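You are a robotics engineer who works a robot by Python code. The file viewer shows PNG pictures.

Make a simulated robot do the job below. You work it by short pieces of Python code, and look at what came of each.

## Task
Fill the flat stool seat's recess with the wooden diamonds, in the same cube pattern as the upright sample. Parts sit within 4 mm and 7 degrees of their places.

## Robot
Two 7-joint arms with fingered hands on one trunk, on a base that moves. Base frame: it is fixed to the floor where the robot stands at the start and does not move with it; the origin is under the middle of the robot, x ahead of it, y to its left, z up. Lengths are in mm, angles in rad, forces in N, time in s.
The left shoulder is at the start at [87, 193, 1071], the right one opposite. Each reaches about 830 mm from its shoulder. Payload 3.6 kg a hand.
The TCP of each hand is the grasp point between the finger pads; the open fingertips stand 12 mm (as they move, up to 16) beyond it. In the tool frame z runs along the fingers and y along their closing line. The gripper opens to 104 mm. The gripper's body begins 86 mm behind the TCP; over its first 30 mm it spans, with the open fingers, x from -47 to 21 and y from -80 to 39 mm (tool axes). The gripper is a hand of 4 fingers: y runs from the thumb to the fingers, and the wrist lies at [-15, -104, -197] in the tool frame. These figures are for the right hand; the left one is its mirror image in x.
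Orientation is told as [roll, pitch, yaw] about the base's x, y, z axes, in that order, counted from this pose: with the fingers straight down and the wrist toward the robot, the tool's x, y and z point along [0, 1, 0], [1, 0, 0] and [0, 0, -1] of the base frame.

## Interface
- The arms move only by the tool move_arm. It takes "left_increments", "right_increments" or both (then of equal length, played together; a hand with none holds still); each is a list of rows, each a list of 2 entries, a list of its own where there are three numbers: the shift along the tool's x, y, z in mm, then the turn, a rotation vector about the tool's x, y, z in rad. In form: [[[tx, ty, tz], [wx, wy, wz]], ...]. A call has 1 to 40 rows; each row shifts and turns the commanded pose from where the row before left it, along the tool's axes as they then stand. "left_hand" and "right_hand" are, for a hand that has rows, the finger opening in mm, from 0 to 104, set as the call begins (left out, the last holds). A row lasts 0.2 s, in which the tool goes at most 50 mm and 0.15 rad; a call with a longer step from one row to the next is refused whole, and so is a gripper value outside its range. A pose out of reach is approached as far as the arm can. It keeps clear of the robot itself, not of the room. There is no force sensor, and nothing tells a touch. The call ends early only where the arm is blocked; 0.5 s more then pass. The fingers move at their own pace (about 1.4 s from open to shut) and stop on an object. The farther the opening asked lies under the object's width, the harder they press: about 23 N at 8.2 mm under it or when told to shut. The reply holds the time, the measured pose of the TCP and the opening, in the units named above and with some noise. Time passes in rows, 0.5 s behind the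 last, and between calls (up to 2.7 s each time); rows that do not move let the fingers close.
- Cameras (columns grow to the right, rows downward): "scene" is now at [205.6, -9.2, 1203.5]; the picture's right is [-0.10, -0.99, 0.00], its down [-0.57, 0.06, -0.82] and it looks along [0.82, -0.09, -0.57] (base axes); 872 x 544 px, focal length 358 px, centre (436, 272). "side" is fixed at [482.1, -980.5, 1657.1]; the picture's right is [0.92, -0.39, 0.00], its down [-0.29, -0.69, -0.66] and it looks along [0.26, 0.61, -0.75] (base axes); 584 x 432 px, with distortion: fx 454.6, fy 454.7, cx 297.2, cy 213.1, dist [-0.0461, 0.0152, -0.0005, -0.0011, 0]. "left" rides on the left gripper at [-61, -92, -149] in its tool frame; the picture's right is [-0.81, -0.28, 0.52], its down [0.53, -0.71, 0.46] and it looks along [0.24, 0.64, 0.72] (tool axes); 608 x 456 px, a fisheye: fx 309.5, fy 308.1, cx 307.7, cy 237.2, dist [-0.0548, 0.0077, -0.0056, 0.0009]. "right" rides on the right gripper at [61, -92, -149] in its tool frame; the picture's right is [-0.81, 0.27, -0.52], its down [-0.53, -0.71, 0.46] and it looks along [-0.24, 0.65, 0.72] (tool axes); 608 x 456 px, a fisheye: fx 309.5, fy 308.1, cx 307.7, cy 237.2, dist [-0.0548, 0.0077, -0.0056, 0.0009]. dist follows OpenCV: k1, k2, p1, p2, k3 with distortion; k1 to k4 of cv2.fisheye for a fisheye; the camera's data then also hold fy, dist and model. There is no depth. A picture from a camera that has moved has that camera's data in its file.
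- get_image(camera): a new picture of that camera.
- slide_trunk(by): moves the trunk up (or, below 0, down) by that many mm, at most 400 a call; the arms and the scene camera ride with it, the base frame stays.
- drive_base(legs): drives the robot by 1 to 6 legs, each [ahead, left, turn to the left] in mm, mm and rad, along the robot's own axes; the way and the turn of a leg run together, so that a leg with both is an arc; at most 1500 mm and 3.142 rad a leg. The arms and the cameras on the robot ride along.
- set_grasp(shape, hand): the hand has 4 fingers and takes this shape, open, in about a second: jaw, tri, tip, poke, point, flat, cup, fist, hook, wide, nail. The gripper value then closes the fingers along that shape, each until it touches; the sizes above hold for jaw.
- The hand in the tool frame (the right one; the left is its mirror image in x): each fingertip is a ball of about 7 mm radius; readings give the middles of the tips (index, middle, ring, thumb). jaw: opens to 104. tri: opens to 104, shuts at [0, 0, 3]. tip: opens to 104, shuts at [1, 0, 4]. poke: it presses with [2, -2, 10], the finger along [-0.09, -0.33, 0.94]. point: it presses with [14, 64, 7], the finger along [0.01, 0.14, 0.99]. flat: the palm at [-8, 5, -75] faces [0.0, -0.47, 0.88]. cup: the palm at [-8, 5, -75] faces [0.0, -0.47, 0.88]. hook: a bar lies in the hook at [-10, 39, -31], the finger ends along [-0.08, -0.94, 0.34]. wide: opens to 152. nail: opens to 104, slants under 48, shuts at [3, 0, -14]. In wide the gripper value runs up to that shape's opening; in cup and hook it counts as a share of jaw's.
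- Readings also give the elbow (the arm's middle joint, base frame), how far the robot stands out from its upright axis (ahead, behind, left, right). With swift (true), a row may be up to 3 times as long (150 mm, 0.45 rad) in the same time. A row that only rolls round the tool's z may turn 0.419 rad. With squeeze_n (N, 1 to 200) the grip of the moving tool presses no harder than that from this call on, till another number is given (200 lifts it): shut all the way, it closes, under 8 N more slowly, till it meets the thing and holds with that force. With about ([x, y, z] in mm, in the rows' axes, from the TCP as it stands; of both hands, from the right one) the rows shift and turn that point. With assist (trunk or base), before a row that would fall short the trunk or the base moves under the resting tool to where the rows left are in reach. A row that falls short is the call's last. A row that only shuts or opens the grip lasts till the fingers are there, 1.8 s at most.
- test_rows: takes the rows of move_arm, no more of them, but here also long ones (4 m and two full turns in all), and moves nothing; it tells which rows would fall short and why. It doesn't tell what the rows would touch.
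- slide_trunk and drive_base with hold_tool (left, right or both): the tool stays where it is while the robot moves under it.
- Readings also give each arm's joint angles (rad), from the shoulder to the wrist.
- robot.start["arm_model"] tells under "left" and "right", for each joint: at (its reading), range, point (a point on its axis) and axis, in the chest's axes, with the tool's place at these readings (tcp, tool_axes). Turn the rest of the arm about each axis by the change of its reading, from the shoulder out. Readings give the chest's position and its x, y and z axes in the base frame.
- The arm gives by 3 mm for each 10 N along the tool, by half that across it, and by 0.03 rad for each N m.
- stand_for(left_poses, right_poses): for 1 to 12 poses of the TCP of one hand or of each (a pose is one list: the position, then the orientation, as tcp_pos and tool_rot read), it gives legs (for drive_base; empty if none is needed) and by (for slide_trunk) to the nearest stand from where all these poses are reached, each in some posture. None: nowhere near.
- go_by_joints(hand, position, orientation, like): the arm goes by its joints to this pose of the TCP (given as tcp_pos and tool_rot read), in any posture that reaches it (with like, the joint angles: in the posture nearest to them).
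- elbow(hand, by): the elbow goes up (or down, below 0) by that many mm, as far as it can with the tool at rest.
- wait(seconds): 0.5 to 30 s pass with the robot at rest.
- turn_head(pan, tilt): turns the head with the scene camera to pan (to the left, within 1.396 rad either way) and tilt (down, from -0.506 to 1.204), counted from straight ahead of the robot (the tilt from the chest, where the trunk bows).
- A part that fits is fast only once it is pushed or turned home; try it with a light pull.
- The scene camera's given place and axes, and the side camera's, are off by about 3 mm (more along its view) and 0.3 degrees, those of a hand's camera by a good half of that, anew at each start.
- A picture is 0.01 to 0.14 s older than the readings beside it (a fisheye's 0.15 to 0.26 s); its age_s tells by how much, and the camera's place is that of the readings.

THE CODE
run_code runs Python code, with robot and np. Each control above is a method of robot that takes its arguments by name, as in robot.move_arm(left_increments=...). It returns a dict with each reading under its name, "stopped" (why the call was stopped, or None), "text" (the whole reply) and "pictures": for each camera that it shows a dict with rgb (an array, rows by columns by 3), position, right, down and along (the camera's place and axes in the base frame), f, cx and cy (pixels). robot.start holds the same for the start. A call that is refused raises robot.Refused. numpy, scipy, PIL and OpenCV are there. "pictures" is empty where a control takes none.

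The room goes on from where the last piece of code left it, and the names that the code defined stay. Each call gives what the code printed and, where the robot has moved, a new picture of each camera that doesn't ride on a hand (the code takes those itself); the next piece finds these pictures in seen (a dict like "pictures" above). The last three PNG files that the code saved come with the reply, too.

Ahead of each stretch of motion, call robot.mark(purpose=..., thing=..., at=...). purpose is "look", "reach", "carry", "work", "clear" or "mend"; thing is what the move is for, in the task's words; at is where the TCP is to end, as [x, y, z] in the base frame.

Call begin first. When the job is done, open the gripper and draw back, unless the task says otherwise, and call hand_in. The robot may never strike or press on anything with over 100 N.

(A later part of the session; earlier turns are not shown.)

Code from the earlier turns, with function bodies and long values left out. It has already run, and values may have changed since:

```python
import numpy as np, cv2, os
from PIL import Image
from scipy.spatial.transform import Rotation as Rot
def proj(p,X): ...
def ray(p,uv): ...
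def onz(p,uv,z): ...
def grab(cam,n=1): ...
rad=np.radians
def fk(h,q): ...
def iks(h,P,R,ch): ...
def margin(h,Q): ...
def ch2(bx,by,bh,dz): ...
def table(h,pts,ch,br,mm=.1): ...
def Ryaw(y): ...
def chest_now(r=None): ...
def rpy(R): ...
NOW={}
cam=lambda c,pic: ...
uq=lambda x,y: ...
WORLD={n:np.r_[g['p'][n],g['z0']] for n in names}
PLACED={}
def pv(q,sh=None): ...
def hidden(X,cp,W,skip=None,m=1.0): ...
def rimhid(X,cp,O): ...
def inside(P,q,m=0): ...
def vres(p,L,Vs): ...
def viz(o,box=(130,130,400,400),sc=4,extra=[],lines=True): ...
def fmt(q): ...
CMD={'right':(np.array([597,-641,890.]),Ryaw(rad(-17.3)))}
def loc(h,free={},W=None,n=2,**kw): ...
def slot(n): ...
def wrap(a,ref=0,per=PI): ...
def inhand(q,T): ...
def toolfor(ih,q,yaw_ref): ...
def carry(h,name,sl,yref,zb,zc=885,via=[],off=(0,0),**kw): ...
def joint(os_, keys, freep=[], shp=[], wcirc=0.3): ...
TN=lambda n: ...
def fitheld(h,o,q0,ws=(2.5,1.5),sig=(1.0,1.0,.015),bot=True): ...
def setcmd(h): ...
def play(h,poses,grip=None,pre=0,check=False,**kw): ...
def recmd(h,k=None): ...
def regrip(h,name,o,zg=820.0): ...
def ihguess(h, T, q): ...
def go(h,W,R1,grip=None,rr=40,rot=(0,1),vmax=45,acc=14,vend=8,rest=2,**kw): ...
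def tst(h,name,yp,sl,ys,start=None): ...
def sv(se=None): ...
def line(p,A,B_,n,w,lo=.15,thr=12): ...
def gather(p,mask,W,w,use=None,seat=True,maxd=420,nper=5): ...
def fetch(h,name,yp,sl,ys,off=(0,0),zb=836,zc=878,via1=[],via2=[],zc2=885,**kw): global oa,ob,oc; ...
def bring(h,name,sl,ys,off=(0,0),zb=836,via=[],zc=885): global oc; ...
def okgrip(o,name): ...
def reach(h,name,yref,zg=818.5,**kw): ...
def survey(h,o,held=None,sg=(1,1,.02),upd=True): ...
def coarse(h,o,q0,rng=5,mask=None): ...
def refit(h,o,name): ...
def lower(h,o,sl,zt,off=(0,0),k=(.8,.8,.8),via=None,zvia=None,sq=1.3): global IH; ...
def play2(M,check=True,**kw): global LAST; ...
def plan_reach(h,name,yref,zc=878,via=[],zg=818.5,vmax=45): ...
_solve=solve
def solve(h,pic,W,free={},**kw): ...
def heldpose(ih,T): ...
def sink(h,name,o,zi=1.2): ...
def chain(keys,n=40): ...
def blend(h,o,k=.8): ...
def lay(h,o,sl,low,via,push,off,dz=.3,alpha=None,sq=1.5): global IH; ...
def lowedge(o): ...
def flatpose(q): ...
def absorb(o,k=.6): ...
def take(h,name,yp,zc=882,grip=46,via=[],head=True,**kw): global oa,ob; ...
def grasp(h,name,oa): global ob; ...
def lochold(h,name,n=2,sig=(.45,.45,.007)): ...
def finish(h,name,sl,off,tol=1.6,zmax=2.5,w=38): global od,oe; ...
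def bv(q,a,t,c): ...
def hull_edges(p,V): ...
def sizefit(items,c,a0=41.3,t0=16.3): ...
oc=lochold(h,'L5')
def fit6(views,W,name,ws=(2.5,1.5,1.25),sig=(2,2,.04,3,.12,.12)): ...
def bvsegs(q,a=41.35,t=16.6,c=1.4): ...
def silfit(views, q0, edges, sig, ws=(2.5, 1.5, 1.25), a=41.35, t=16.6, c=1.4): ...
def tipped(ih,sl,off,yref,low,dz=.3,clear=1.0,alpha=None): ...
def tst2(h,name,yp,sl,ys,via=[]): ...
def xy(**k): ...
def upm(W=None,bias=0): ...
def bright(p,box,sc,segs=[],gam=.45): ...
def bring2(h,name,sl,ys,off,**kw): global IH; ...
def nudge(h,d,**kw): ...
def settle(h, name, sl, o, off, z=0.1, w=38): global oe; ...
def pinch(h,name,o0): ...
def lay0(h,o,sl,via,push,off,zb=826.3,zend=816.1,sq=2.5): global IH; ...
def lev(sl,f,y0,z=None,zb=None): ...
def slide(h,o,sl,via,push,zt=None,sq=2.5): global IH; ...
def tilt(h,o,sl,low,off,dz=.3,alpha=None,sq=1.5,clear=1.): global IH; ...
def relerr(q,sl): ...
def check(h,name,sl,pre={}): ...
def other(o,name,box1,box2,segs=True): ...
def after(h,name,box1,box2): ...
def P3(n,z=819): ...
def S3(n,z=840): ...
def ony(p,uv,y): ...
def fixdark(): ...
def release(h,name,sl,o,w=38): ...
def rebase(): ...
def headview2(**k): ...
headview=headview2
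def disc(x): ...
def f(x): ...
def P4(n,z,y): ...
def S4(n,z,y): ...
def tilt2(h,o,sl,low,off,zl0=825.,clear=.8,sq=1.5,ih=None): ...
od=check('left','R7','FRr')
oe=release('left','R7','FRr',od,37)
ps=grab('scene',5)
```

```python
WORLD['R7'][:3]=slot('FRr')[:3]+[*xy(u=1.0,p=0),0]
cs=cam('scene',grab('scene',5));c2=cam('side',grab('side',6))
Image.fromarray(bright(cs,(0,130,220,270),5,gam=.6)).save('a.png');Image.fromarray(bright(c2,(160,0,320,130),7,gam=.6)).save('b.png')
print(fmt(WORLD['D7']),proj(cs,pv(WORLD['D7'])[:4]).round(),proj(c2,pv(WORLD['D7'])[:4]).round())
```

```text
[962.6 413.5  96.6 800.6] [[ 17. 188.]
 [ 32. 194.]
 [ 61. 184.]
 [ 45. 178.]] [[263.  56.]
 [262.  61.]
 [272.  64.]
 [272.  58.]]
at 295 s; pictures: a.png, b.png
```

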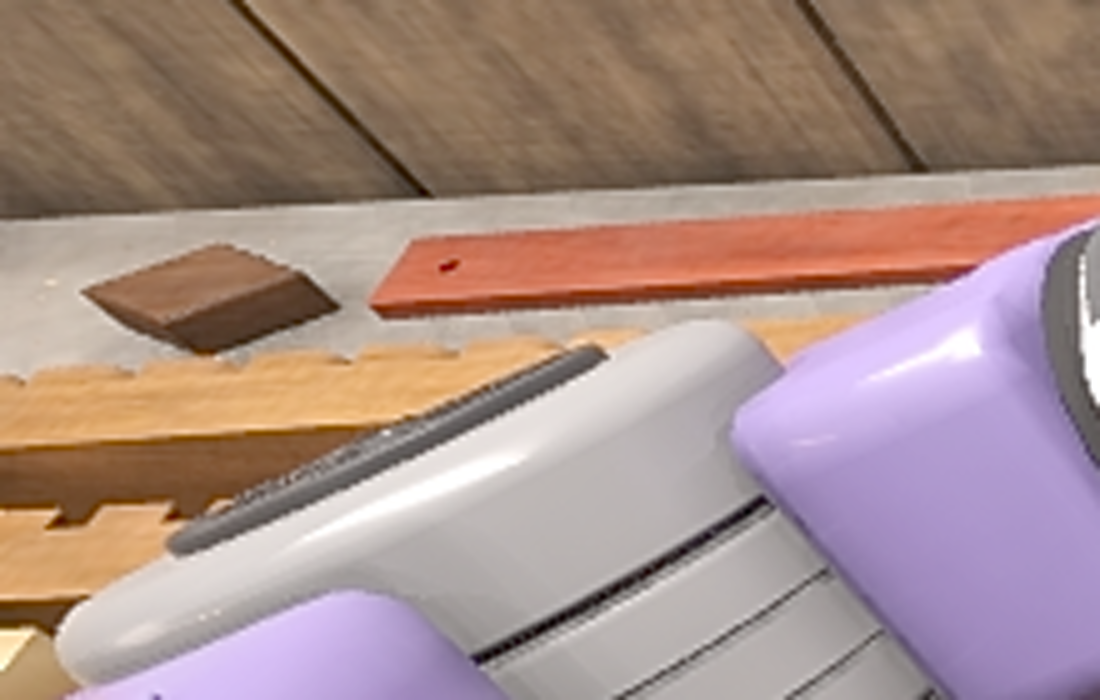

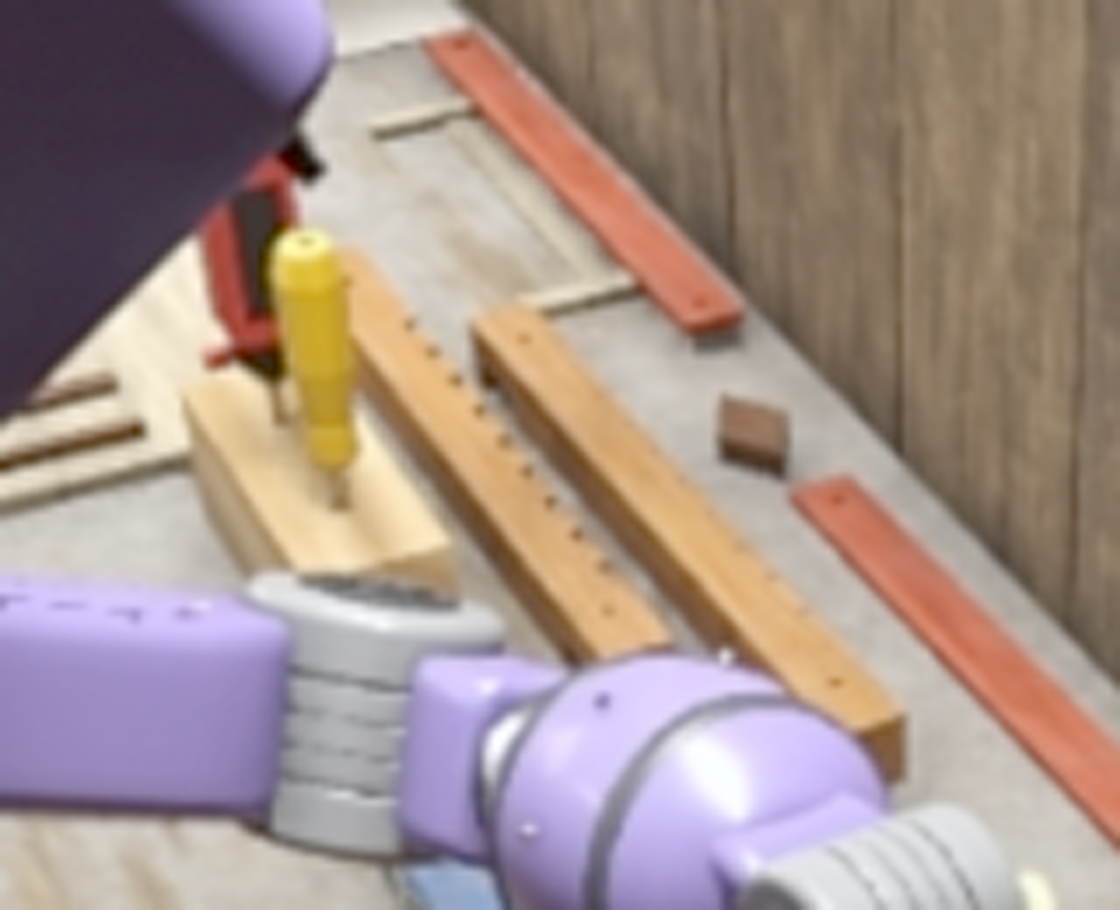

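```python
A_=lambda uv:(np.array(uv)+.5)/5-.5+[0,130]
B2=lambda uv:(np.array(uv)+.5)/7-.5+[160,0]
print('table back edge',[np.round(onz(cs,A_(u_),800.6)).tolist() for u_ in[(10,219),(430,194),(920,172)]],[np.round(onz(c2,B2(u_),800.6)).tolist() for u_ in[(730,285),(900,452),(1070,625)]])
print('rail far edge',[np.round(onz(cs,A_(u_),832)).tolist() for u_ in[(80,365),(290,352),(520,337)]],[np.round(onz(c2,B2(u_),832)).tolist() for u_ in[(530,305),(680,465),(900,712)]])
print('slat end',[np.round(onz(cs,A_(u_),808)).tolist() for u_ in[(370,303),(412,240)]])
# wall plane from vertical plank joints seen by two cameras
def seg2plane(c,a,b):
    d1=np.ravel(ray(c,a));d2=np.ravel(ray(c,b));n=np.cross(d1,d2);return n/np.linalg.norm(n),c['position']
n1,p1=seg2plane(cs,A_((235,0)),A_((428,192)));n2,p2_=seg2plane(c2,B2((900,100)),B2((900,440)))
for z in(800,900):print('joint',np.linalg.solve(np.array([n1,n2,[0,0,1]]),[n1@p1,n2@p2_,z]).round())
TOOLS=[(np.array([737,336,866.]),np.array([737,336,995.]),16),(np.array([730,420,866.]),np.array([730,420,1024.]),32)]
def segd(a,b,c,d):
    t=np.linspace(0,1,30)[:,None];return np.linalg.norm((a+(b-a)*t)[:,None]-(c+(d-c)*t)[None],axis=2).min()
def armclear(h,q,ch):
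    p,R,pts,_=fk(h,q);X=pts@ch[1].T+ch[0];sh,el,wr=X[1],X[3],X[5];tcp=ch[1]@p+ch[0]
    return min(min(segd(el,wr,a,b)-r-62,segd(sh,el,a,b)-r-55) for a,b,r in TOOLS),el,wr
for st in[(310,-70,0,50),(310,-30,0,50),(310,0,0,50),(310,0,0,100),(310,-40,0,80),(300,40,0,100),(310,-100,10,50),(310,-100,20,50)]:
    ch=ch2(*st);Q,E,d=iks('left',np.r_[WORLD['D7'][:2],818],Ryaw(rad(37)),ch);k=(Q[:,5]<0)&(margin('left',Q)>.1)
    o_=[(round(armclear('left',q,ch)[0]),armclear('left',q,ch)[1].round().tolist()) for q in Q[k][::max(1,k.sum()//7)]]
    print(st,round(d),o_)
    table('left',[P3('L7'),S3('FLd'),S3('FLl')],ch,-1)
```

```text
table back edge [[1016.0, 531.0, 801.0], [1029.0, 385.0, 801.0], [1041.0, 209.0, 801.0]] [[1011.0, 581.0, 801.0], [1030.0, 385.0, 801.0], [1045.0, 208.0, 801.0]]
rail far edge [[906.0, 400.0, 832.0], [912.0, 337.0, 832.0], [918.0, 268.0, 832.0]] [[888.0, 545.0, 832.0], [907.0, 365.0, 832.0], [927.0, 132.0, 832.0]]
slat end [[962.0, 361.0, 808.0], [995.0, 366.0, 808.0]]
joint [1032.  387.  800.]
joint [1036.  395.  900.]
(310, -70, 0, 50) 554 [(-67, [596.0, 286.0, 962.0]), (-48, [581.0, 343.0, 1023.0]), (-22, [595.0, 351.0, 1106.0]), (24, [692.0, 166.0, 1131.0]), (13, [686.0, 142.0, 1050.0]), (-9, [655.0, 172.0, 977.0]), (-45, [615.0, 242.0, 950.0]), (2, [620.0, 324.0, 1155.0])]
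   L7 [[-100, 90]]   FLd [[-150, 30]]   FLl [[-140, 30]]
(310, -30, 0, 50) 538 [(-75, [596.0, 303.0, 942.0]), (-42, [581.0, 375.0, 1006.0]), (-39, [595.0, 391.0, 1101.0]), (27, [694.0, 176.0, 1149.0]), (15, [688.0, 142.0, 1059.0]), (-9, [657.0, 172.0, 972.0]), (-49, [616.0, 251.0, 933.0]), (-9, [619.0, 363.0, 1160.0])]
   L7 [[-100, 80]]   FLd [[-140, 10]]   FLl [[-130, 0]]
(310, 0, 0, 50) 528 [(-74, [598.0, 314.0, 930.0]), (-53, [583.0, 396.0, 994.0]), (-51, [597.0, 418.0, 1095.0]), (27, [694.0, 177.0, 1150.0]), (12, [683.0, 144.0, 1052.0]), (-14, [650.0, 182.0, 961.0]), (-59, [611.0, 272.0, 924.0]), (-10, [627.0, 382.0, 1171.0])]
   L7 [[-90, 70]]   FLd [[-130, 0]]   FLl [[-110, -10]]
(310, 0, 0, 100) 553 [(-73, [589.0, 304.0, 981.0]), (-42, [581.0, 365.0, 1022.0]), (-44, [592.0, 395.0, 1089.0]), (-16, [618.0, 381.0, 1157.0]), (21, [680.0, 184.0, 1140.0]), (5, [663.0, 168.0, 1069.0]), (-20, [633.0, 196.0, 1007.0]), (-53, [603.0, 257.0, 977.0])]
   L7 [[-80, 60]]   FLd [[-120, 0]]   FLl [[-100, -10]]
(310, -40, 0, 80) 556 [(-70, [592.0, 291.0, 977.0]), (-48, [581.0, 347.0, 1021.0]), (-34, [590.0, 370.0, 1088.0]), (-8, [616.0, 352.0, 1153.0]), (20, [685.0, 166.0, 1120.0]), (6, [670.0, 157.0, 1051.0]), (-17, [641.0, 187.0, 993.0]), (-48, [609.0, 247.0, 969.0])]
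   L7 [[-90, 80]]   FLd [[-140, 20]]   FLl [[-130, 10]]
(300, 40, 0, 100) 551 [(-71, [587.0, 318.0, 978.0]), (-47, [581.0, 384.0, 1014.0]), (-55, [593.0, 417.0, 1081.0]), (-24, [618.0, 406.0, 1151.0]), (18, [669.0, 202.0, 1148.0]), (1, [652.0, 183.0, 1077.0]), (-26, [625.0, 208.0, 1012.0]), (-59, [599.0, 269.0, 977.0])]
   L7 [[-70, 40]]   FLd [[-100, -30]]   FLl [[-70, -50]]
(310, -100, 10, 50) 594 [(-43, [604.0, 249.0, 1018.0]), (-43, [595.0, 274.0, 1038.0]), (-32, [596.0, 284.0, 1068.0]), (-18, [606.0, 277.0, 1098.0]), (-1, [644.0, 199.0, 1091.0]), (-8, [641.0, 191.0, 1060.0]), (-19, [630.0, 201.0, 1031.0]), (-33, [615.0, 225.0, 1016.0])]
   L7 [[-80, 80]]   FLd [[-140, 20]]   FLl [[-120, 10]]
(310, -100, 20, 50) 624 []
   L7 [[-60, 50]]   FLd [[-110, -10]]   FLl [[-90, -30]]
at 295 s; pictures: none, as the robot has not moved
```

```python
def armclear(h,q,ch):
    p,R,pts,_=fk(h,q);X=pts@ch[1].T+ch[0];sh,el,wr=X[1],X[3],X[5];L=np.linalg.norm(wr-el);t=np.linspace(0,1,31)
    rad_=np.interp(t*L,[0,50,90,L-200,L-160,L-100,L-60,L-40,L],[65,60,48,48,64,64,50,52,55]);C=el+np.outer(t,wr-el);out=[]
    for a,b,r in TOOLS:
        S=a+np.outer(np.linspace(0,1,20),b-a);out.append((np.linalg.norm(C[:,None]-S[None],axis=2).min(1)-rad_-r).min());out.append(segd(sh,el,a,b)-r-55)
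    return min(out),el,wr
print(np.round(chest_now()[0],1),np.round(ch2(310,-260,0,50)[0],1))
for st in[(310,-110,0,50),(310,-90,0,50),(310,-70,0,50),(310,-70,0,90),(310,-40,0,50),(310,-40,0,90),(310,-90,-8,50)]:
    ch=ch2(*st);Q,E,d=iks('left',np.r_[WORLD['D7'][:2],818],Ryaw(rad(37)),ch);k=(Q[:,5]<0)&(margin('left',Q)>.05)
    if not k.any():print(st,'none');continue
    Q,E=Q[k],E[k];cl=np.array([armclear('left',q,ch)[0] for q in Q]);i=np.argmax(cl);j=np.argmax(E[:,2])
    print(st,round(d),'best',round(cl[i]),E[i].round(),Q[i].round(2),'| top',round(cl[j]),E[j].round(),Q[j].round(2))
ch=ch2(310,-70,0,50);Q,E,d=iks('left',np.r_[WORLD['D7'][:2],818],Ryaw(rad(37)),ch);k=(Q[:,5]<0)&(margin('left',Q)>.05)&(E[:,2]>1060)
for q,e in zip(Q[k],E[k]):print(e.round(),round(armclear('left',q,ch)[0]),q.round(2))
```

```text
[ 368.3 -258.7 1131.6] [ 364.1 -260.  1131.1]
(310, -110, 0, 50) 573 best 19 [ 680.  179. 1133.] [ 2.15  0.25  2.37  0.83 -1.99 -0.47 -0.42] | top 5 [ 633.  268. 1152.] [-0.87  2.48  0.25  0.83  2.19 -0.41  0.71]
(310, -90, 0, 50) 563 best 22 [ 683.  184. 1146.] [ 2.19  0.2   2.41  0.92 -2.   -0.41 -0.44] | top 7 [ 632.  288. 1161.] [-0.83  2.48  0.28  0.92  1.99 -0.42  0.9 ]
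(310, -70, 0, 50) 554 best 24 [ 686.  191. 1158.] [ 2.23  0.16  2.45  1.   -2.01 -0.37 -0.45] | top 9 [ 631.  307. 1169.] [-0.8   2.48  0.31  1.    1.81 -0.44  1.07]
(310, -70, 0, 90) 573 best 20 [ 673.  205. 1158.] [ 2.    0.21  2.5   0.82 -2.17 -0.35 -0.27] | top 8 [ 631.  297. 1165.] [-1.09  2.51  0.42  0.82  1.86 -0.43  0.99]
(310, -40, 0, 50) 542 best 27 [ 687.  203. 1173.] [ 2.28  0.11  2.51  1.1  -2.05 -0.3  -0.43] | top 3 [ 631.  335. 1176.] [-0.78  2.48  0.36  1.1   1.61 -0.49  1.26]
(310, -40, 0, 90) 561 best 24 [ 680.  207. 1168.] [ 2.03  0.12  2.47  0.94 -2.03 -0.32 -0.34] | top 5 [ 632.  326. 1175.] [-1.06  2.51  0.46  0.94  1.63 -0.47  1.22]
(310, -90, -8, 50) 547 best 33 [ 710.  167. 1157.] [ 2.23  0.32  2.33  1.06 -1.72 -0.42 -0.72] | top 24 [ 666.  255. 1190.] [-0.7   2.47 -0.18  1.06  2.52 -0.21  0.65]
[ 586.  355. 1070.] -32 [ 1.78  0.93 -1.48  1.    0.99 -0.94  0.93]
[ 589.  355. 1082.] -30 [ 1.86  0.93 -1.64  1.    1.06 -0.89  0.97]
[ 592.  354. 1094.] -27 [ 1.94  0.92 -1.79  1.    1.13 -0.85  1.  ]
[ 595.  351. 1106.] -24 [ 2.02  0.91 -1.95  1.    1.2  -0.8   1.03]
[ 599.  348. 1117.] -20 [ 2.09  0.88 -2.09  1.    1.27 -0.75  1.05]
[ 604.  344. 1128.] -15 [ 2.15  0.86 -2.24  1.    1.35 -0.7   1.07]
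[ 609.  338. 1138.] -10 [ 2.2   0.83 -2.37  1.    1.43 -0.65  1.09]
[ 614.  331. 1147.] -5 [ 2.25  0.79 -2.49  1.    1.51 -0.6   1.1 ]
[ 686.  191. 1158.] 24 [ 2.23  0.16  2.45  1.   -2.01 -0.37 -0.45]
[ 688.  182. 1150.] 24 [ 2.2   0.12  2.36  1.   -1.88 -0.41 -0.5 ]
[ 690.  173. 1141.] 24 [ 2.16  0.09  2.27  1.   -1.76 -0.46 -0.53]
[ 692.  166. 1131.] 23 [ 2.12  0.06  2.18  1.   -1.65 -0.52 -0.54]
[ 693.  159. 1121.] 22 [ 2.08  0.04  2.09  1.   -1.56 -0.57 -0.55]
[ 693.  154. 1110.] 21 [ 2.04  0.01  2.    1.   -1.47 -0.62 -0.54]
[ 693.  149. 1098.] 20 [ 2.   -0.    1.91  1.   -1.39 -0.67 -0.53]
[ 692.  145. 1086.] 18 [ 1.95 -0.02  1.81  1.   -1.31 -0.72 -0.51]
[ 691.  143. 1074.] 16 [ 1.9  -0.03  1.72  1.   -1.24 -0.77 -0.49]
[ 689.  142. 1062.] 14 [ 1.85 -0.03  1.62  1.   -1.17 -0.82 -0.47]
[ 599.  348. 1117.] -20 [-1.06  2.26  1.05  1.    1.27 -0.75  1.05]
[ 604.  344. 1128.] -15 [-0.99  2.28  0.91  1.    1.35 -0.7   1.07]
[ 609.  338. 1138.] -10 [-0.94  2.32  0.77  1.    1.43 -0.65  1.09]
[ 614.  331. 1147.] -5 [-0.89  2.35  0.65  1.    1.51 -0.6   1.1 ]
[ 620.  324. 1155.] 0 [-0.86  2.39  0.53  1.    1.6  -0.54  1.1 ]
[ 625.  316. 1162.] 4 [-0.83  2.44  0.42  1.    1.7  -0.49  1.09]
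[ 631.  307. 1169.] 9 [-0.8   2.48  0.31  1.    1.81 -0.44  1.07]
at 295 s; pictures: none, as the robot has not moved
```

```python
def Rlean(yaw,rho,pitch=0):
    R=Ryaw(rad(yaw));Rr=R@Rot.from_rotvec([0,rad(rho),0]).as_matrix()
    return Rot.from_rotvec(np.cross([0,0,1],R[:,1])*rad(pitch)).as_matrix()@Rr
print(np.round(Rlean(37,20)@[15,-104,-197]),np.round(Rlean(37,0)@[15,-104,-197]),np.round(Rlean(-26,0,12)@[15,-104,-197]))
def nat(h,P,R,ch):
    Q,E,d=iks(h,P,R,ch);k=(Q[:,5]<0)&(margin(h,Q)>.05)&(Q[:,2]<0)&(Q[:,0]>0)&(E[:,2]>930);return Q[k],E[k],d
for st in[(310,-110,0,50),(310,-70,0,50),(310,-110,0,20)]:
  ch=ch2(*st)
  for rho in(15,20,25,30,35):
    Q,E,d=nat('left',np.r_[WORLD['D7'][:2],818],Rlean(37,rho),ch)
    s_='%s rho %d d %d '%(st,rho,d)+str([(int(e[2]),round(armclear('left',q,ch)[0])) for q,e in list(zip(Q,E))[::max(1,len(Q)//5)]])
    for pi_ in(0,12):
        Q,E,d=nat('left',np.r_[slot('FLd')[:2],845],Rlean(-26,rho,pi_),ch);s_+=' | place%d n%d'%(pi_,len(Q))+(' mg%.2f z%d-%d'%(margin('left',Q).max(),E[:,2].min(),E[:,2].max()) if len(Q) else '')
    print(s_)
```

```text
[ -51. -105.  190.] [-92. -51. 197.] [-48.  40. 214.]
(310, -110, 0, 50) rho 15 d 581 [(996, -16), (1016, -26), (1045, -26), (1077, -14), (1107, 2), (993, -12)] | place0 n17 mg0.42 z945-1268 | place12 n18 mg0.40 z948-1266
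(310, -110, 0, 50) rho 20 d 586 [(1001, -2), (1019, -12), (1044, -13), (1072, -5), (1099, 8), (996, 5)] | place0 n16 mg0.36 z939-1245 | place12 n15 mg0.34 z976-1244
(310, -110, 0, 50) rho 25 d 591 [(1008, 13), (1023, 5), (1043, 2), (1067, 7), (1089, 17), (1005, 19)] | place0 n14 mg0.31 z969-1233 | place12 n14 mg0.30 z987-1234
(310, -110, 0, 50) rho 30 d 597 [(1020, 29), (1030, 23), (1044, 21), (1061, 23), (1076, 29), (1018, 33)] | place0 n11 mg0.24 z999-1204 | place12 n11 mg0.24 z1016-1207
(310, -110, 0, 50) rho 35 d 603 [] | place0 n8 mg0.20 z1030-1173 | place12 n8 mg0.20 z1044-1178
(310, -70, 0, 50) rho 15 d 566 [(971, -28), (994, -46), (1029, -46), (1071, -27), (1111, -5), (967, -22)] | place0 n16 mg0.32 z941-1234 | place12 n18 mg0.28 z935-1231
(310, -70, 0, 50) rho 20 d 572 [(975, -13), (996, -31), (1028, -36), (1066, -23), (1104, -3), (972, -9)] | place0 n15 mg0.27 z936-1208 | place12 n15 mg0.23 z957-1207
(310, -70, 0, 50) rho 25 d 578 [(981, 1), (999, -16), (1028, -23), (1061, -15), (1095, 2), (1122, 21)] | place0 n14 mg0.21 z931-1178 | place12 n12 mg0.18 z982-1180
(310, -70, 0, 50) rho 30 d 585 [(989, 15), (1004, 1), (1028, -6), (1056, -3), (1085, 10), (1109, 26)] | place0 n9 mg0.17 z991-1147 | place12 n8 mg0.13 z1007-1133
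(310, -70, 0, 50) rho 35 d 592 [(1000, 29), (1011, 18), (1029, 12), (1051, 13), (1073, 21), (1092, 33)] | place0 n6 mg0.11 z1018-1115 | place12 n6 mg0.09 z1016-1103
(310, -110, 0, 20) rho 15 d 569 [(963, -21), (989, -38), (1026, -40), (1066, -24), (1104, -3), (959, -16)] | place0 n17 mg0.41 z942-1268 | place12 n17 mg0.39 z960-1264
(310, -110, 0, 20) rho 20 d 573 [(966, -7), (990, -23), (1023, -28), (1061, -17), (1097, 1), (962, -2)] | place0 n14 mg0.35 z975-1246 | place12 n14 mg0.34 z991-1244
(310, -110, 0, 20) rho 25 d 578 [(969, 7), (990, -8), (1021, -15), (1055, -8), (1088, 8), (966, 12)] | place0 n12 mg0.30 z1009-1235 | place12 n13 mg0.29 z1002-1233
(310, -110, 0, 20) rho 30 d 584 [(974, 22), (992, 8), (1019, 0), (1049, 4), (1078, 16), (969, 30)] | place0 n10 mg0.24 z1020-1207 | place12 n10 mg0.24 z1033-1208
(310, -110, 0, 20) rho 35 d 590 [(981, 36), (996, 24), (1017, 18), (1042, 19), (1067, 27), (977, 43)] | place0 n7 mg0.19 z1051-1175 | place12 n8 mg0.19 z1042-1179
at 295 s; pictures: none, as the robot has not moved
```

```python
S=[]
for x in(350,400,450,500):
    S+=[(np.array([x,-260,600.]),np.array([x,-260,1000.]))]
for z in(600,700,800,900,1000):S.append((np.array([350,-260,z]),np.array([500,-260,z])))
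a=bright(c2,(0,130,440,432),3,S,gam=.55)
Image.fromarray(a).save('a.png')
Image.fromarray(bright(cs,(100,400,872,544),2,gam=.5)).save('b.png')
for uv in[(203,348),(188,295),(205,410)]:print(uv,[ony(c2,uv,y).tolist() for y in(-420,-390,-360,-160,-130,-100)],np.round(onz(c2,np.array(uv,float),40)))
print([np.round(onz(cs,np.array(u_,float),800.6)).tolist() for u_ in[(10,521),(440,484),(860,449)]])
```

```text
(203, 348) [[463.0, -420.0, 569.0], [462.0, -390.0, 511.0], [461.0, -360.0, 452.0], [454.0, -160.0, 62.0], [453.0, -130.0, 4.0], [452.0, -100.0, -55.0]] [ 454. -149.   40.]
(188, 295) [[470.0, -420.0, 820.0], [469.0, -390.0, 775.0], [469.0, -360.0, 730.0], [464.0, -160.0, 430.0], [464.0, -130.0, 385.0], [463.0, -100.0, 340.0]] [459. 100.  40.]
(205, 410) [[405.0, -420.0, 165.0], [401.0, -390.0, 85.0], [396.0, -360.0, 4.0], [369.0, -160.0, -531.0], [364.0, -130.0, -611.0], [360.0, -100.0, -691.0]] [ 398. -373.   40.]
[[496.0, 155.0, 801.0], [526.0, -264.0, 801.0], [557.0, -712.0, 801.0]]
at 295 s; pictures: a.png, b.png
```

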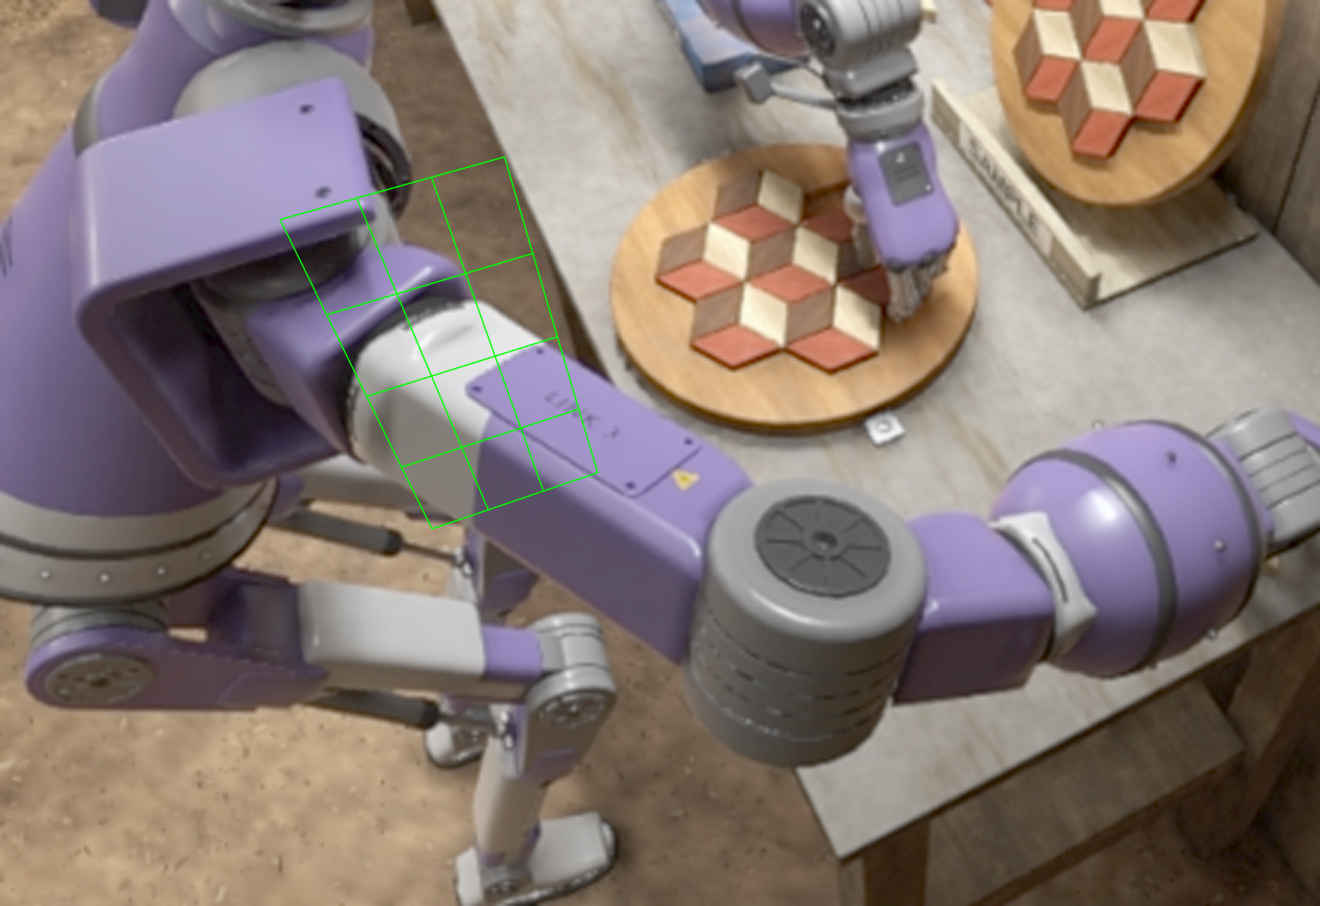

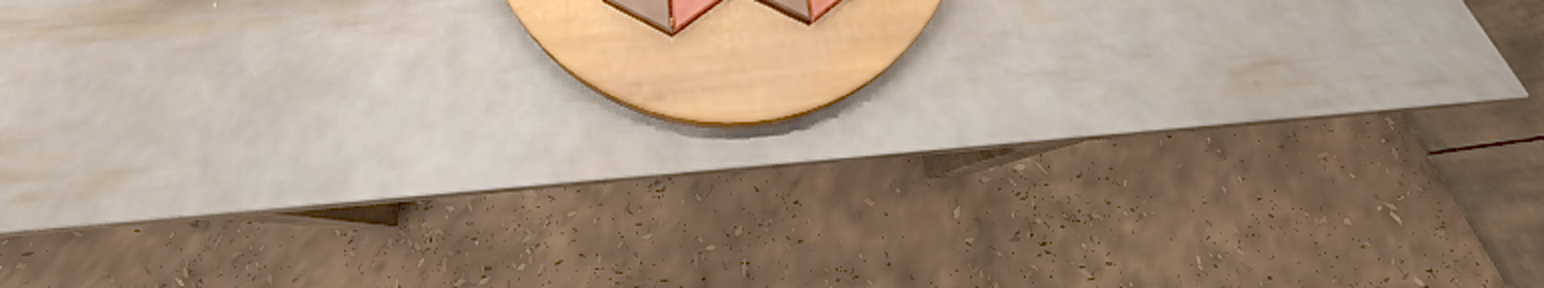

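```python
def ch3(bx,by,dz=50,bh=0):
    c,R=ch2(bx,by,bh,dz);return c+[3,1,0],R
for st in[(365,-220,50),(365,-200,50),(365,-180,50),(365,-160,50),(365,-200,20),(380,-210,50)]:
  ch=ch3(*st)
  for rho in(0,10,15,20,25):
    Q,E,d=nat('left',np.r_[WORLD['D7'][:2],818],Rlean(37,rho),ch)
    if d>594:continue
    cl=[round(armclear('left',q,ch)[0]) for q in Q];i=np.argsort(E[:,2])
    s_='%s rho %d d %d worst %d '%(st,rho,d,min(cl))+str([(int(E[j,2]),cl[j]) for j in i[::max(1,len(Q)//5)]])
    for pi_ in(0,12):
        Q,E,d=nat('left',np.r_[slot('FLd')[:2],845],Rlean(-26,rho,pi_),ch);s_+=' | p%d n%d'%(pi_,len(Q))+(' mg%.2f z%d-%d'%(margin('left',Q).max(),E[:,2].min(),E[:,2].max()) if len(Q) else '')
    print(s_)
```

```text
(365, -220, 50) rho 0 d 589 worst -25 [(1013, -20), (1025, -24), (1041, -25), (1060, -21), (1079, -15), (1097, -8), (1112, 0)] | p0 n16 mg0.10 z935-1290 | p12 n18 mg0.24 z930-1313
(365, -220, 50) rho 10 d 587 worst -4 [(1007, 6), (1018, 0), (1035, -4), (1054, -3), (1075, 2), (1094, 10), (1111, 18)] | p0 n19 mg0.13 z940-1322 | p12 n18 mg0.26 z958-1325
(365, -220, 50) rho 15 d 587 worst 8 [(1005, 20), (1021, 11), (1044, 8), (1071, 12), (1097, 21)] | p0 n17 mg0.15 z977-1317 | p12 n17 mg0.28 z996-1327
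(365, -220, 50) rho 20 d 588 worst 19 [(1004, 33), (1019, 24), (1041, 19), (1067, 22), (1092, 31)] | p0 n15 mg0.17 z1015-1309 | p12 n16 mg0.30 z1010-1320
(365, -220, 50) rho 25 d 590 worst 32 [(1005, 47), (1018, 37), (1039, 32), (1063, 33), (1086, 41), (1105, 52)] | p0 n12 mg0.20 z1053-1289 | p12 n14 mg0.32 z1048-1311
(365, -200, 50) rho 0 d 576 worst -39 [(993, -32), (1010, -38), (1033, -38), (1059, -31), (1086, -21), (1111, -9)] | p0 n17 mg0.14 z950-1309 | p12 n18 mg0.28 z945-1318
(365, -200, 50) rho 10 d 575 worst -18 [(988, -5), (1005, -14), (1027, -18), (1053, -15), (1081, -7), (1107, 5), (1129, 17)] | p0 n19 mg0.17 z933-1318 | p12 n18 mg0.31 z975-1326
(365, -200, 50) rho 15 d 576 worst -7 [(987, 9), (1002, -1), (1024, -7), (1049, -6), (1077, 1), (1102, 12), (1125, 24)] | p0 n17 mg0.20 z969-1312 | p12 n17 mg0.33 z989-1321
(365, -200, 50) rho 20 d 577 worst 4 [(986, 23), (1000, 12), (1021, 5), (1046, 4), (1072, 10), (1097, 20), (1119, 32)] | p0 n14 mg0.23 z1032-1304 | p12 n15 mg0.36 z1027-1314
(365, -200, 50) rho 25 d 580 worst 15 [(986, 37), (1005, 22), (1033, 16), (1067, 19), (1098, 32)] | p0 n11 mg0.26 z1070-1283 | p12 n14 mg0.38 z1040-1305
(365, -180, 50) rho 0 d 564 worst -51 [(979, -43), (1002, -51), (1030, -47), (1062, -35), (1095, -21), (1124, -8)] | p0 n18 mg0.19 z943-1313 | p12 n19 mg0.33 z939-1321
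(365, -180, 50) rho 10 d 564 worst -30 [(976, -15), (996, -27), (1024, -30), (1055, -24), (1088, -11), (1118, 3)] | p0 n18 mg0.23 z949-1313 | p12 n18 mg0.37 z969-1320
(365, -180, 50) rho 15 d 565 worst -20 [(974, -1), (994, -14), (1020, -20), (1051, -17), (1083, -6), (1114, 9)] | p0 n16 mg0.25 z986-1307 | p12 n16 mg0.39 z1006-1314
(365, -180, 50) rho 20 d 567 worst -10 [(973, 13), (992, -1), (1017, -9), (1047, -8), (1078, 1), (1108, 15), (1133, 31)] | p0 n13 mg0.29 z1024-1287 | p12 n15 mg0.42 z1020-1306
(365, -180, 50) rho 25 d 569 worst 2 [(973, 27), (990, 13), (1014, 4), (1042, 3), (1072, 9), (1101, 22), (1126, 37)] | p0 n11 mg0.32 z1062-1276 | p12 n12 mg0.40 z1057-1286
(365, -160, 50) rho 0 d 552 worst -61 [(971, -53), (997, -61), (1031, -52), (1068, -35), (1104, -19), (1137, -4)] | p0 n19 mg0.24 z936-1316 | p12 n20 mg0.38 z934-1322
(365, -160, 50) rho 10 d 552 worst -42 [(967, -25), (992, -39), (1024, -41), (1060, -30), (1097, -13), (1130, 5)] | p0 n18 mg0.28 z943-1307 | p12 n18 mg0.42 z963-1314
(365, -160, 50) rho 15 d 554 worst -32 [(960, -6), (981, -22), (1010, -32), (1044, -28), (1080, -15), (1114, 3)] | p0 n15 mg0.31 z980-1289 | p12 n16 mg0.45 z999-1307
(365, -160, 50) rho 20 d 557 worst -21 [(960, 8), (979, -8), (1006, -19), (1039, -20), (1074, -9), (1108, 7), (1138, 26)] | p0 n13 mg0.35 z1017-1279 | p12 n14 mg0.42 z1013-1288
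(365, -160, 50) rho 25 d 560 worst -10 [(959, 21), (977, 6), (1003, -7), (1035, -10), (1069, -2), (1102, 13), (1130, 31)] | p0 n10 mg0.32 z1054-1253 | p12 n12 mg0.35 z1049-1277
(365, -200, 20) rho 0 d 565 worst -49 [(965, -37), (986, -47), (1014, -49), (1046, -40), (1078, -27), (1107, -13)] | p0 n16 mg0.09 z930-1291 | p12 n16 mg0.24 z947-1298
(365, -200, 20) rho 10 d 564 worst -29 [(959, -9), (979, -21), (1007, -28), (1038, -26), (1071, -15), (1102, 0)] | p0 n15 mg0.13 z960-1292 | p12 n14 mg0.27 z979-1285
(365, -200, 20) rho 15 d 564 worst -18 [(957, 5), (976, -8), (1003, -17), (1034, -17), (1066, -8), (1097, 6)] | p0 n13 mg0.15 z1000-1283 | p12 n14 mg0.29 z993-1291
(365, -200, 20) rho 20 d 565 worst -8 [(955, 19), (973, 5), (998, -5), (1029, -7), (1061, -1), (1092, 13)] | p0 n12 mg0.18 z1040-1286 | p12 n12 mg0.32 z1033-1281
(365, -200, 20) rho 25 d 567 worst 4 [(953, 33), (970, 19), (995, 8), (1024, 4), (1055, 8), (1085, 19), (1111, 35)] | p0 n10 mg0.21 z1079-1275 | p12 n12 mg0.34 z1045-1284
(380, -210, 50) rho 0 d 572 worst -39 [(988, -31), (1007, -38), (1032, -38), (1061, -30), (1089, -19), (1116, -7)] | p0 n17 mg0.08 z948-1310 | p12 n18 mg0.22 z943-1322
(380, -210, 50) rho 10 d 570 worst -18 [(981, -3), (1000, -14), (1025, -18), (1053, -15), (1083, -6), (1112, 7)] | p0 n19 mg0.11 z930-1320 | p12 n18 mg0.25 z973-1331
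(380, -210, 50) rho 15 d 570 worst -8 [(979, 11), (997, -1), (1021, -7), (1049, -7), (1079, 1), (1108, 14), (1132, 27)] | p0 n16 mg0.13 z991-1313 | p12 n16 mg0.27 z1012-1325
(380, -210, 50) rho 20 d 571 worst 2 [(977, 25), (994, 12), (1017, 4), (1045, 3), (1074, 9), (1102, 21), (1127, 35)] | p0 n14 mg0.16 z1030-1305 | p12 n15 mg0.29 z1026-1318
(380, -210, 50) rho 25 d 573 worst 13 [(976, 38), (991, 25), (1013, 16), (1040, 13), (1069, 18), (1096, 28), (1120, 42)] | p0 n11 mg0.20 z1068-1283 | p12 n13 mg0.32 z1064-1309
at 295 s; pictures: none, as the robot has not moved
```

```python
def armclear(h,q,ch):
    p,R,pts,_=fk(h,q);X=pts@ch[1].T+ch[0];sh,el,wr=X[1],X[3],X[5];L=np.linalg.norm(wr-el);t=np.linspace(0,1,41)
    rad_=np.interp(t*L,[0,40,70,105,140,170,200,250,300],[52,52,63,67,61,50,47,58,62]);C=wr+np.outer(t,el-wr);out=[]
    for a,b,r in TOOLS:
        S=a+np.outer(np.linspace(0,1,20),b-a-[0,0,r*.5]);out.append((np.linalg.norm(C[:,None]-S[None],axis=2).min(1)-rad_-r).min());out.append(segd(sh,el,a,b)-r-55)
    return min(out),el,wr
for bx in(310,335,360):
  for rho in(15,20,25):
    for by in range(-260,-60,5):
        ch=ch3(bx,by,50);Q,E,d=nat('left',np.r_[WORLD['D7'][:2],818],Rlean(37,rho),ch)
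        if d<=587:break
    cl=np.array([round(armclear('left',q,ch)[0]) for q in Q]);s_='(%d,%d) rho %d d %d worst %d top %d (z %d) low %d'%(bx,by,rho,d,cl.min(),cl[np.argmax(E[:,2])],E[:,2].max(),cl[np.argmin(E[:,2])])
    for pi_ in(0,12):
        Q,E,d=nat('left',np.r_[slot('FLd')[:2],845],Rlean(-26,rho,pi_),ch);i=np.argmax(margin('left',Q));s_+=' | p%d d%d mg%.2f z%d-%d'%(pi_,d,margin('left',Q).max(),E[:,2].min(),E[:,2].max())
    print(s_,Q[i].round(2),E[i].round())
    if rho==20:table('left',[P3('L7'),S3('FLl')],ch,-1)
# check the tool tops against today's side picture
S=[(a,b) for a,b,r in TOOLS];Image.fromarray(bright(c2,(170,0,250,90),10,S,gam=.7)).save('a.png')
```

```text
(310,-125) rho 15 d 585 worst -12 top 19 (z 1117) low 0 | p0 d384 mg0.46 z947-1274 | p12 d420 mg0.44 z948-1273 [ 1.96  0.04 -1.7   1.79  0.97 -1.56  1.23] [ 696.   51. 1092.]
(310,-115) rho 20 d 585 worst -4 top 28 (z 1117) low 11 | p0 d400 mg0.36 z938-1260 | p12 d434 mg0.35 z976-1259 [ 1.99 -0.05 -1.74  1.73  0.98 -1.6   1.22] [ 694.   34. 1100.]
   L7 [[-100, 100]]   FLl [[-150, 50]]
(310,-105) rho 25 d 586 worst 6 top 33 (z 1110) low 23 | p0 d416 mg0.29 z966-1230 | p12 d448 mg0.28 z1003-1231 [ 1.93 -0.12 -1.71  1.66  0.92 -1.7   1.15] [ 689.   21. 1085.]
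(335,-170) rho 15 d 584 worst -2 top 25 (z 1117) low 8 | p0 d336 mg0.36 z949-1303 | p12 d371 mg0.50 z967-1307 [ 2.1   0.14 -1.84  2.01  1.04 -1.48  1.39] [ 723.   40. 1133.]
(335,-165) rho 20 d 585 worst 8 top 33 (z 1112) low 21 | p0 d347 mg0.40 z982-1283 | p12 d380 mg0.46 z1000-1297 [ 2.14  0.06 -1.88  1.97  1.06 -1.51  1.39] [ 722.   19. 1142.]
   L7 [[-110, 120]]   FLl [[-150, 70], [130, 150]]
(335,-160) rho 25 d 586 worst 18 top 43 (z 1111) low 33 | p0 d359 mg0.35 z1016-1270 | p12 d390 mg0.38 z1034-1275 [ 2.09  0.   -1.85  1.93  1.03 -1.63  1.34] [ 722.    6. 1128.]
(360,-210) rho 15 d 586 worst 9 top 31 (z 1115) low 19 | p0 d291 mg0.18 z951-1314 | p12 d326 mg0.32 z994-1323 [ 1.97  0.28 -1.75  2.19  0.94 -1.63  1.38] [ 741.   43. 1096.]
(360,-205) rho 20 d 584 worst 17 top 42 (z 1117) low 28 | p0 d301 mg0.22 z1011-1306 | p12 d335 mg0.36 z1006-1315 [ 2.1   0.17 -1.87  2.16  1.   -1.59  1.44] [ 747.   15. 1133.]
   L7 [[-130, 150]]   FLl [[-150, 60], [110, 150]]
(360,-205) rho 25 d 586 worst 30 top 51 (z 1110) low 42 | p0 d310 mg0.26 z1049-1285 | p12 d341 mg0.38 z1043-1306 [ 2.14  0.1  -1.91  2.13  1.03 -1.62  1.46] [ 747.   -8. 1144.]
at 295 s; pictures: a.png
```

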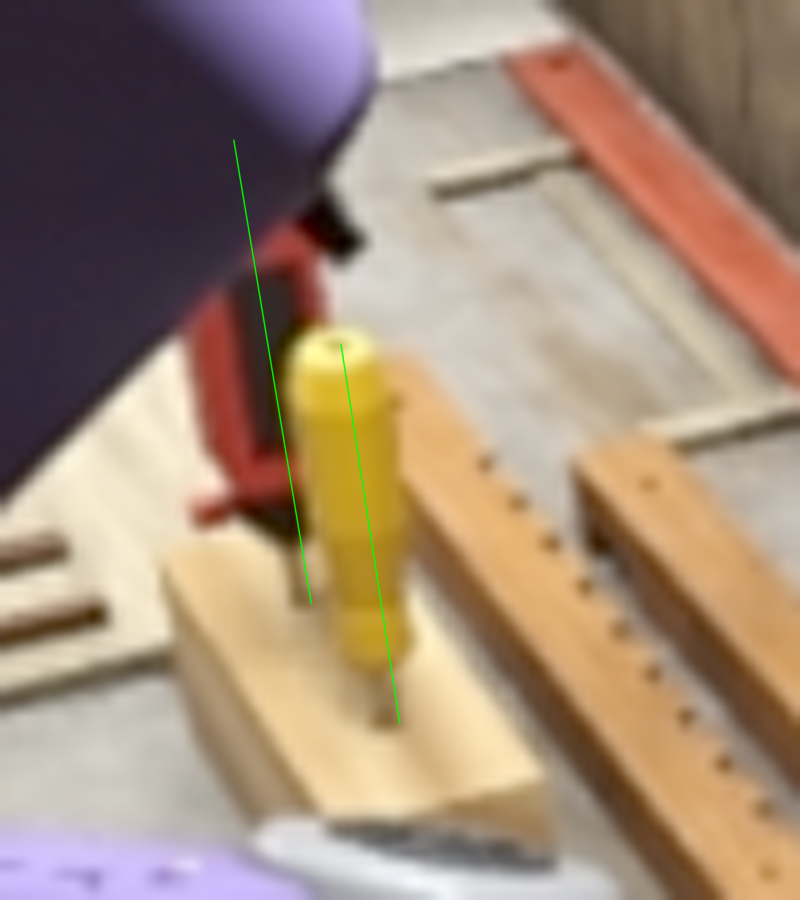

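```python
cs=_solve('scene',grab('scene',6),WORLD,{},maxd=700,ws=(2,1.25),mask=None,use=[n for n in PLACED if n[0]=='L'])['c']
P,R=oe['tool'];nw=np.array([np.cos(.075),np.sin(.075),0]);ims=[]
for rho in(15,25):
    nt=Rlean(37,rho).T@nw;print(rho,nt.round(3),'view dot',round((R@nt)@((P-cs['position'])/np.linalg.norm(P-cs['position'])),2));S=[]
    for hh in(45,55,65):
        f=lambda z,x=-12:P+R@[x,(hh-nt[0]*x-nt[2]*z)/nt[1],z]
        S.append((f(10),f(-130)))
    ims.append(bright(cs,(450,150,590,310),5.5,S,gam=.7))
Image.fromarray(np.concatenate(ims,1)).save('a.png')
S=[]
for y in(20,30,40,50):S.append((P+R@[-12,y,10],P+R@[-12,y,-130]))
for z in(0,-30,-60,-90,-120):S.append((P+R@[-12,20,z],P+R@[-12,50,z]))
Image.fromarray(bright(cs,(450,150,590,310),6,S,gam=.7)).save('b.png')
```

```text
15 [-0.522  0.841 -0.14 ] view dot -0.08
25 [-0.49   0.841 -0.228] view dot -0.13
at 295 s; pictures: a.png, b.png
```

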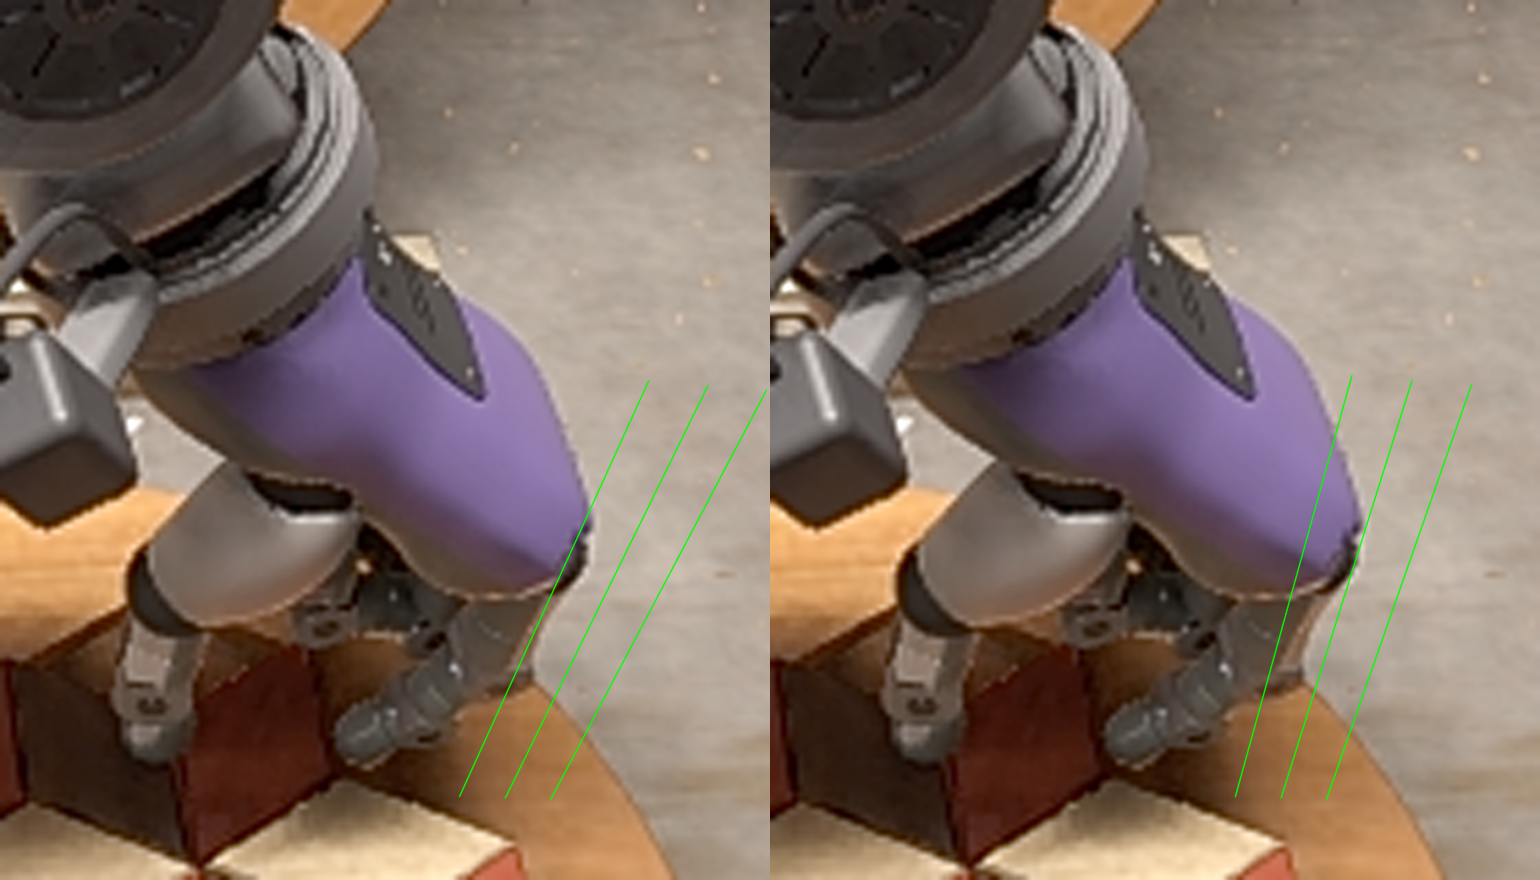

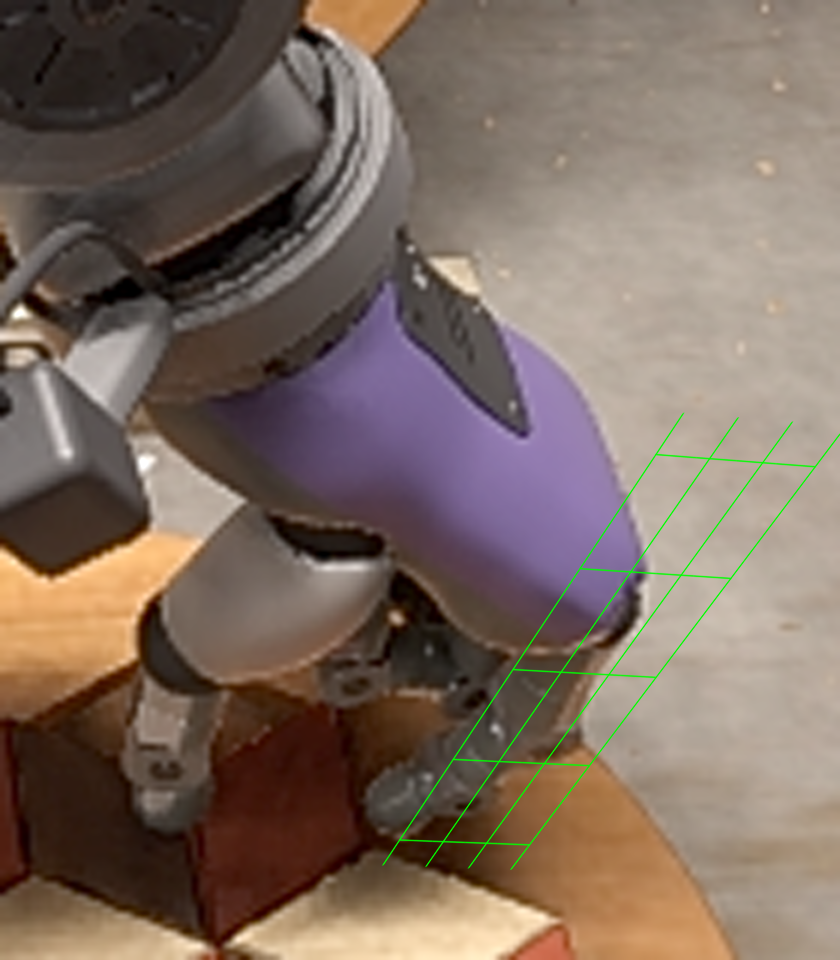

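```python
h='left';recmd(h);NOW[h]=CMD[h];P=NOW[h][0];T_=(825,60,890)
robot.mark(purpose='clear',thing=TN('R7'),at=list(T_))
r=go(h,[(P[0],P[1],886),T_],rad(0),43,rr=40,rot=(.08,1),check=True,rest=1)
print(r['left_elbow'],r['left_joint angles'])
_=headview();print(upm(bias=.2))
```

```text
[477.3, 226.5, 1059.2] [1.347, 1.279, -0.789, 2.039, 0.993, -1.187, 0.724]
   head: NRr [-0.2 -1.6] -0.8 (20,0.25); NRd [-2.1 -1.4] -1.2 (15,0.34); NLr [-0.7 -1. ] -0.2 (25,0.40); NRl [-0.2 -1.2] 1.0 (20,0.11); Rd [-2.3 -1. ] -1.1 (15,0.28); Rr [-0.3 -1.8] -0.6 (20,0.30); H0r [ 0.5 -0.8] 1.6 (17,0.39); NLd [-1.7  0.4] 0.1 (15,0.21); NLl [-0.8 -0.2] 0.5 (20,0.11); H0d [ 0.3 -1.3] -1.4 (20,0.37); Lr [-0.5 -0.8] -0.2 (20,0.47); Ll [ 0.2 -0.9] -2.3 (20,0.16); Rl [-0.2 -1. ] -0.2 (20,0.12); H0l [-1.   0.1] -0.4 (20,0.08); FLr [-0.4  1.7] -0.5 (23,0.31); FRd [-0.1  1.4] -0.2 (20,0.50); Ld [0. 0.] 0.5 (20,0.31); FRr [0.7 0.2] -0.8 (20,0.18)
NRr u-1.6 p-1.3 m0.3 r-0.8; NRd u-1.2 p-2.7 m-1.5 r-1.2; NLr u-1.0 p-1.3 m-0.4 r-0.2; NRl u-1.2 p-1.0 m0.1 r1.0; Rd u-0.8 p-2.6 m-1.8 r-1.1; Rr u-1.8 p-1.4 m0.4 r-0.6; H0r u-0.9 p-0.3 m0.6 r1.6; NLd u0.5 p-1.3 m-1.9 r0.1; NLl u-0.1 p-0.9 m-0.8 r0.5; H0d u-1.3 p-0.7 m0.6 r-1.4; Lr u-0.8 p-1.0 m-0.2 r-0.2; Ll u-0.9 p-0.5 m0.4 r-2.3; Rl u-1.0 p-0.9 m0.1 r-0.2; H0l u0.2 p-0.9 m-1.1 r-0.4; FLr u1.7 p0.4 m-1.3 r-0.5; FRd u1.5 p0.6 m-0.9 r-0.2; Ld u0.1 p-0.1 m-0.2 r0.5; FRr u0.1 p0.5 m0.4 r-0.8
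at 299 s; pictures: scene, side, a.png
```

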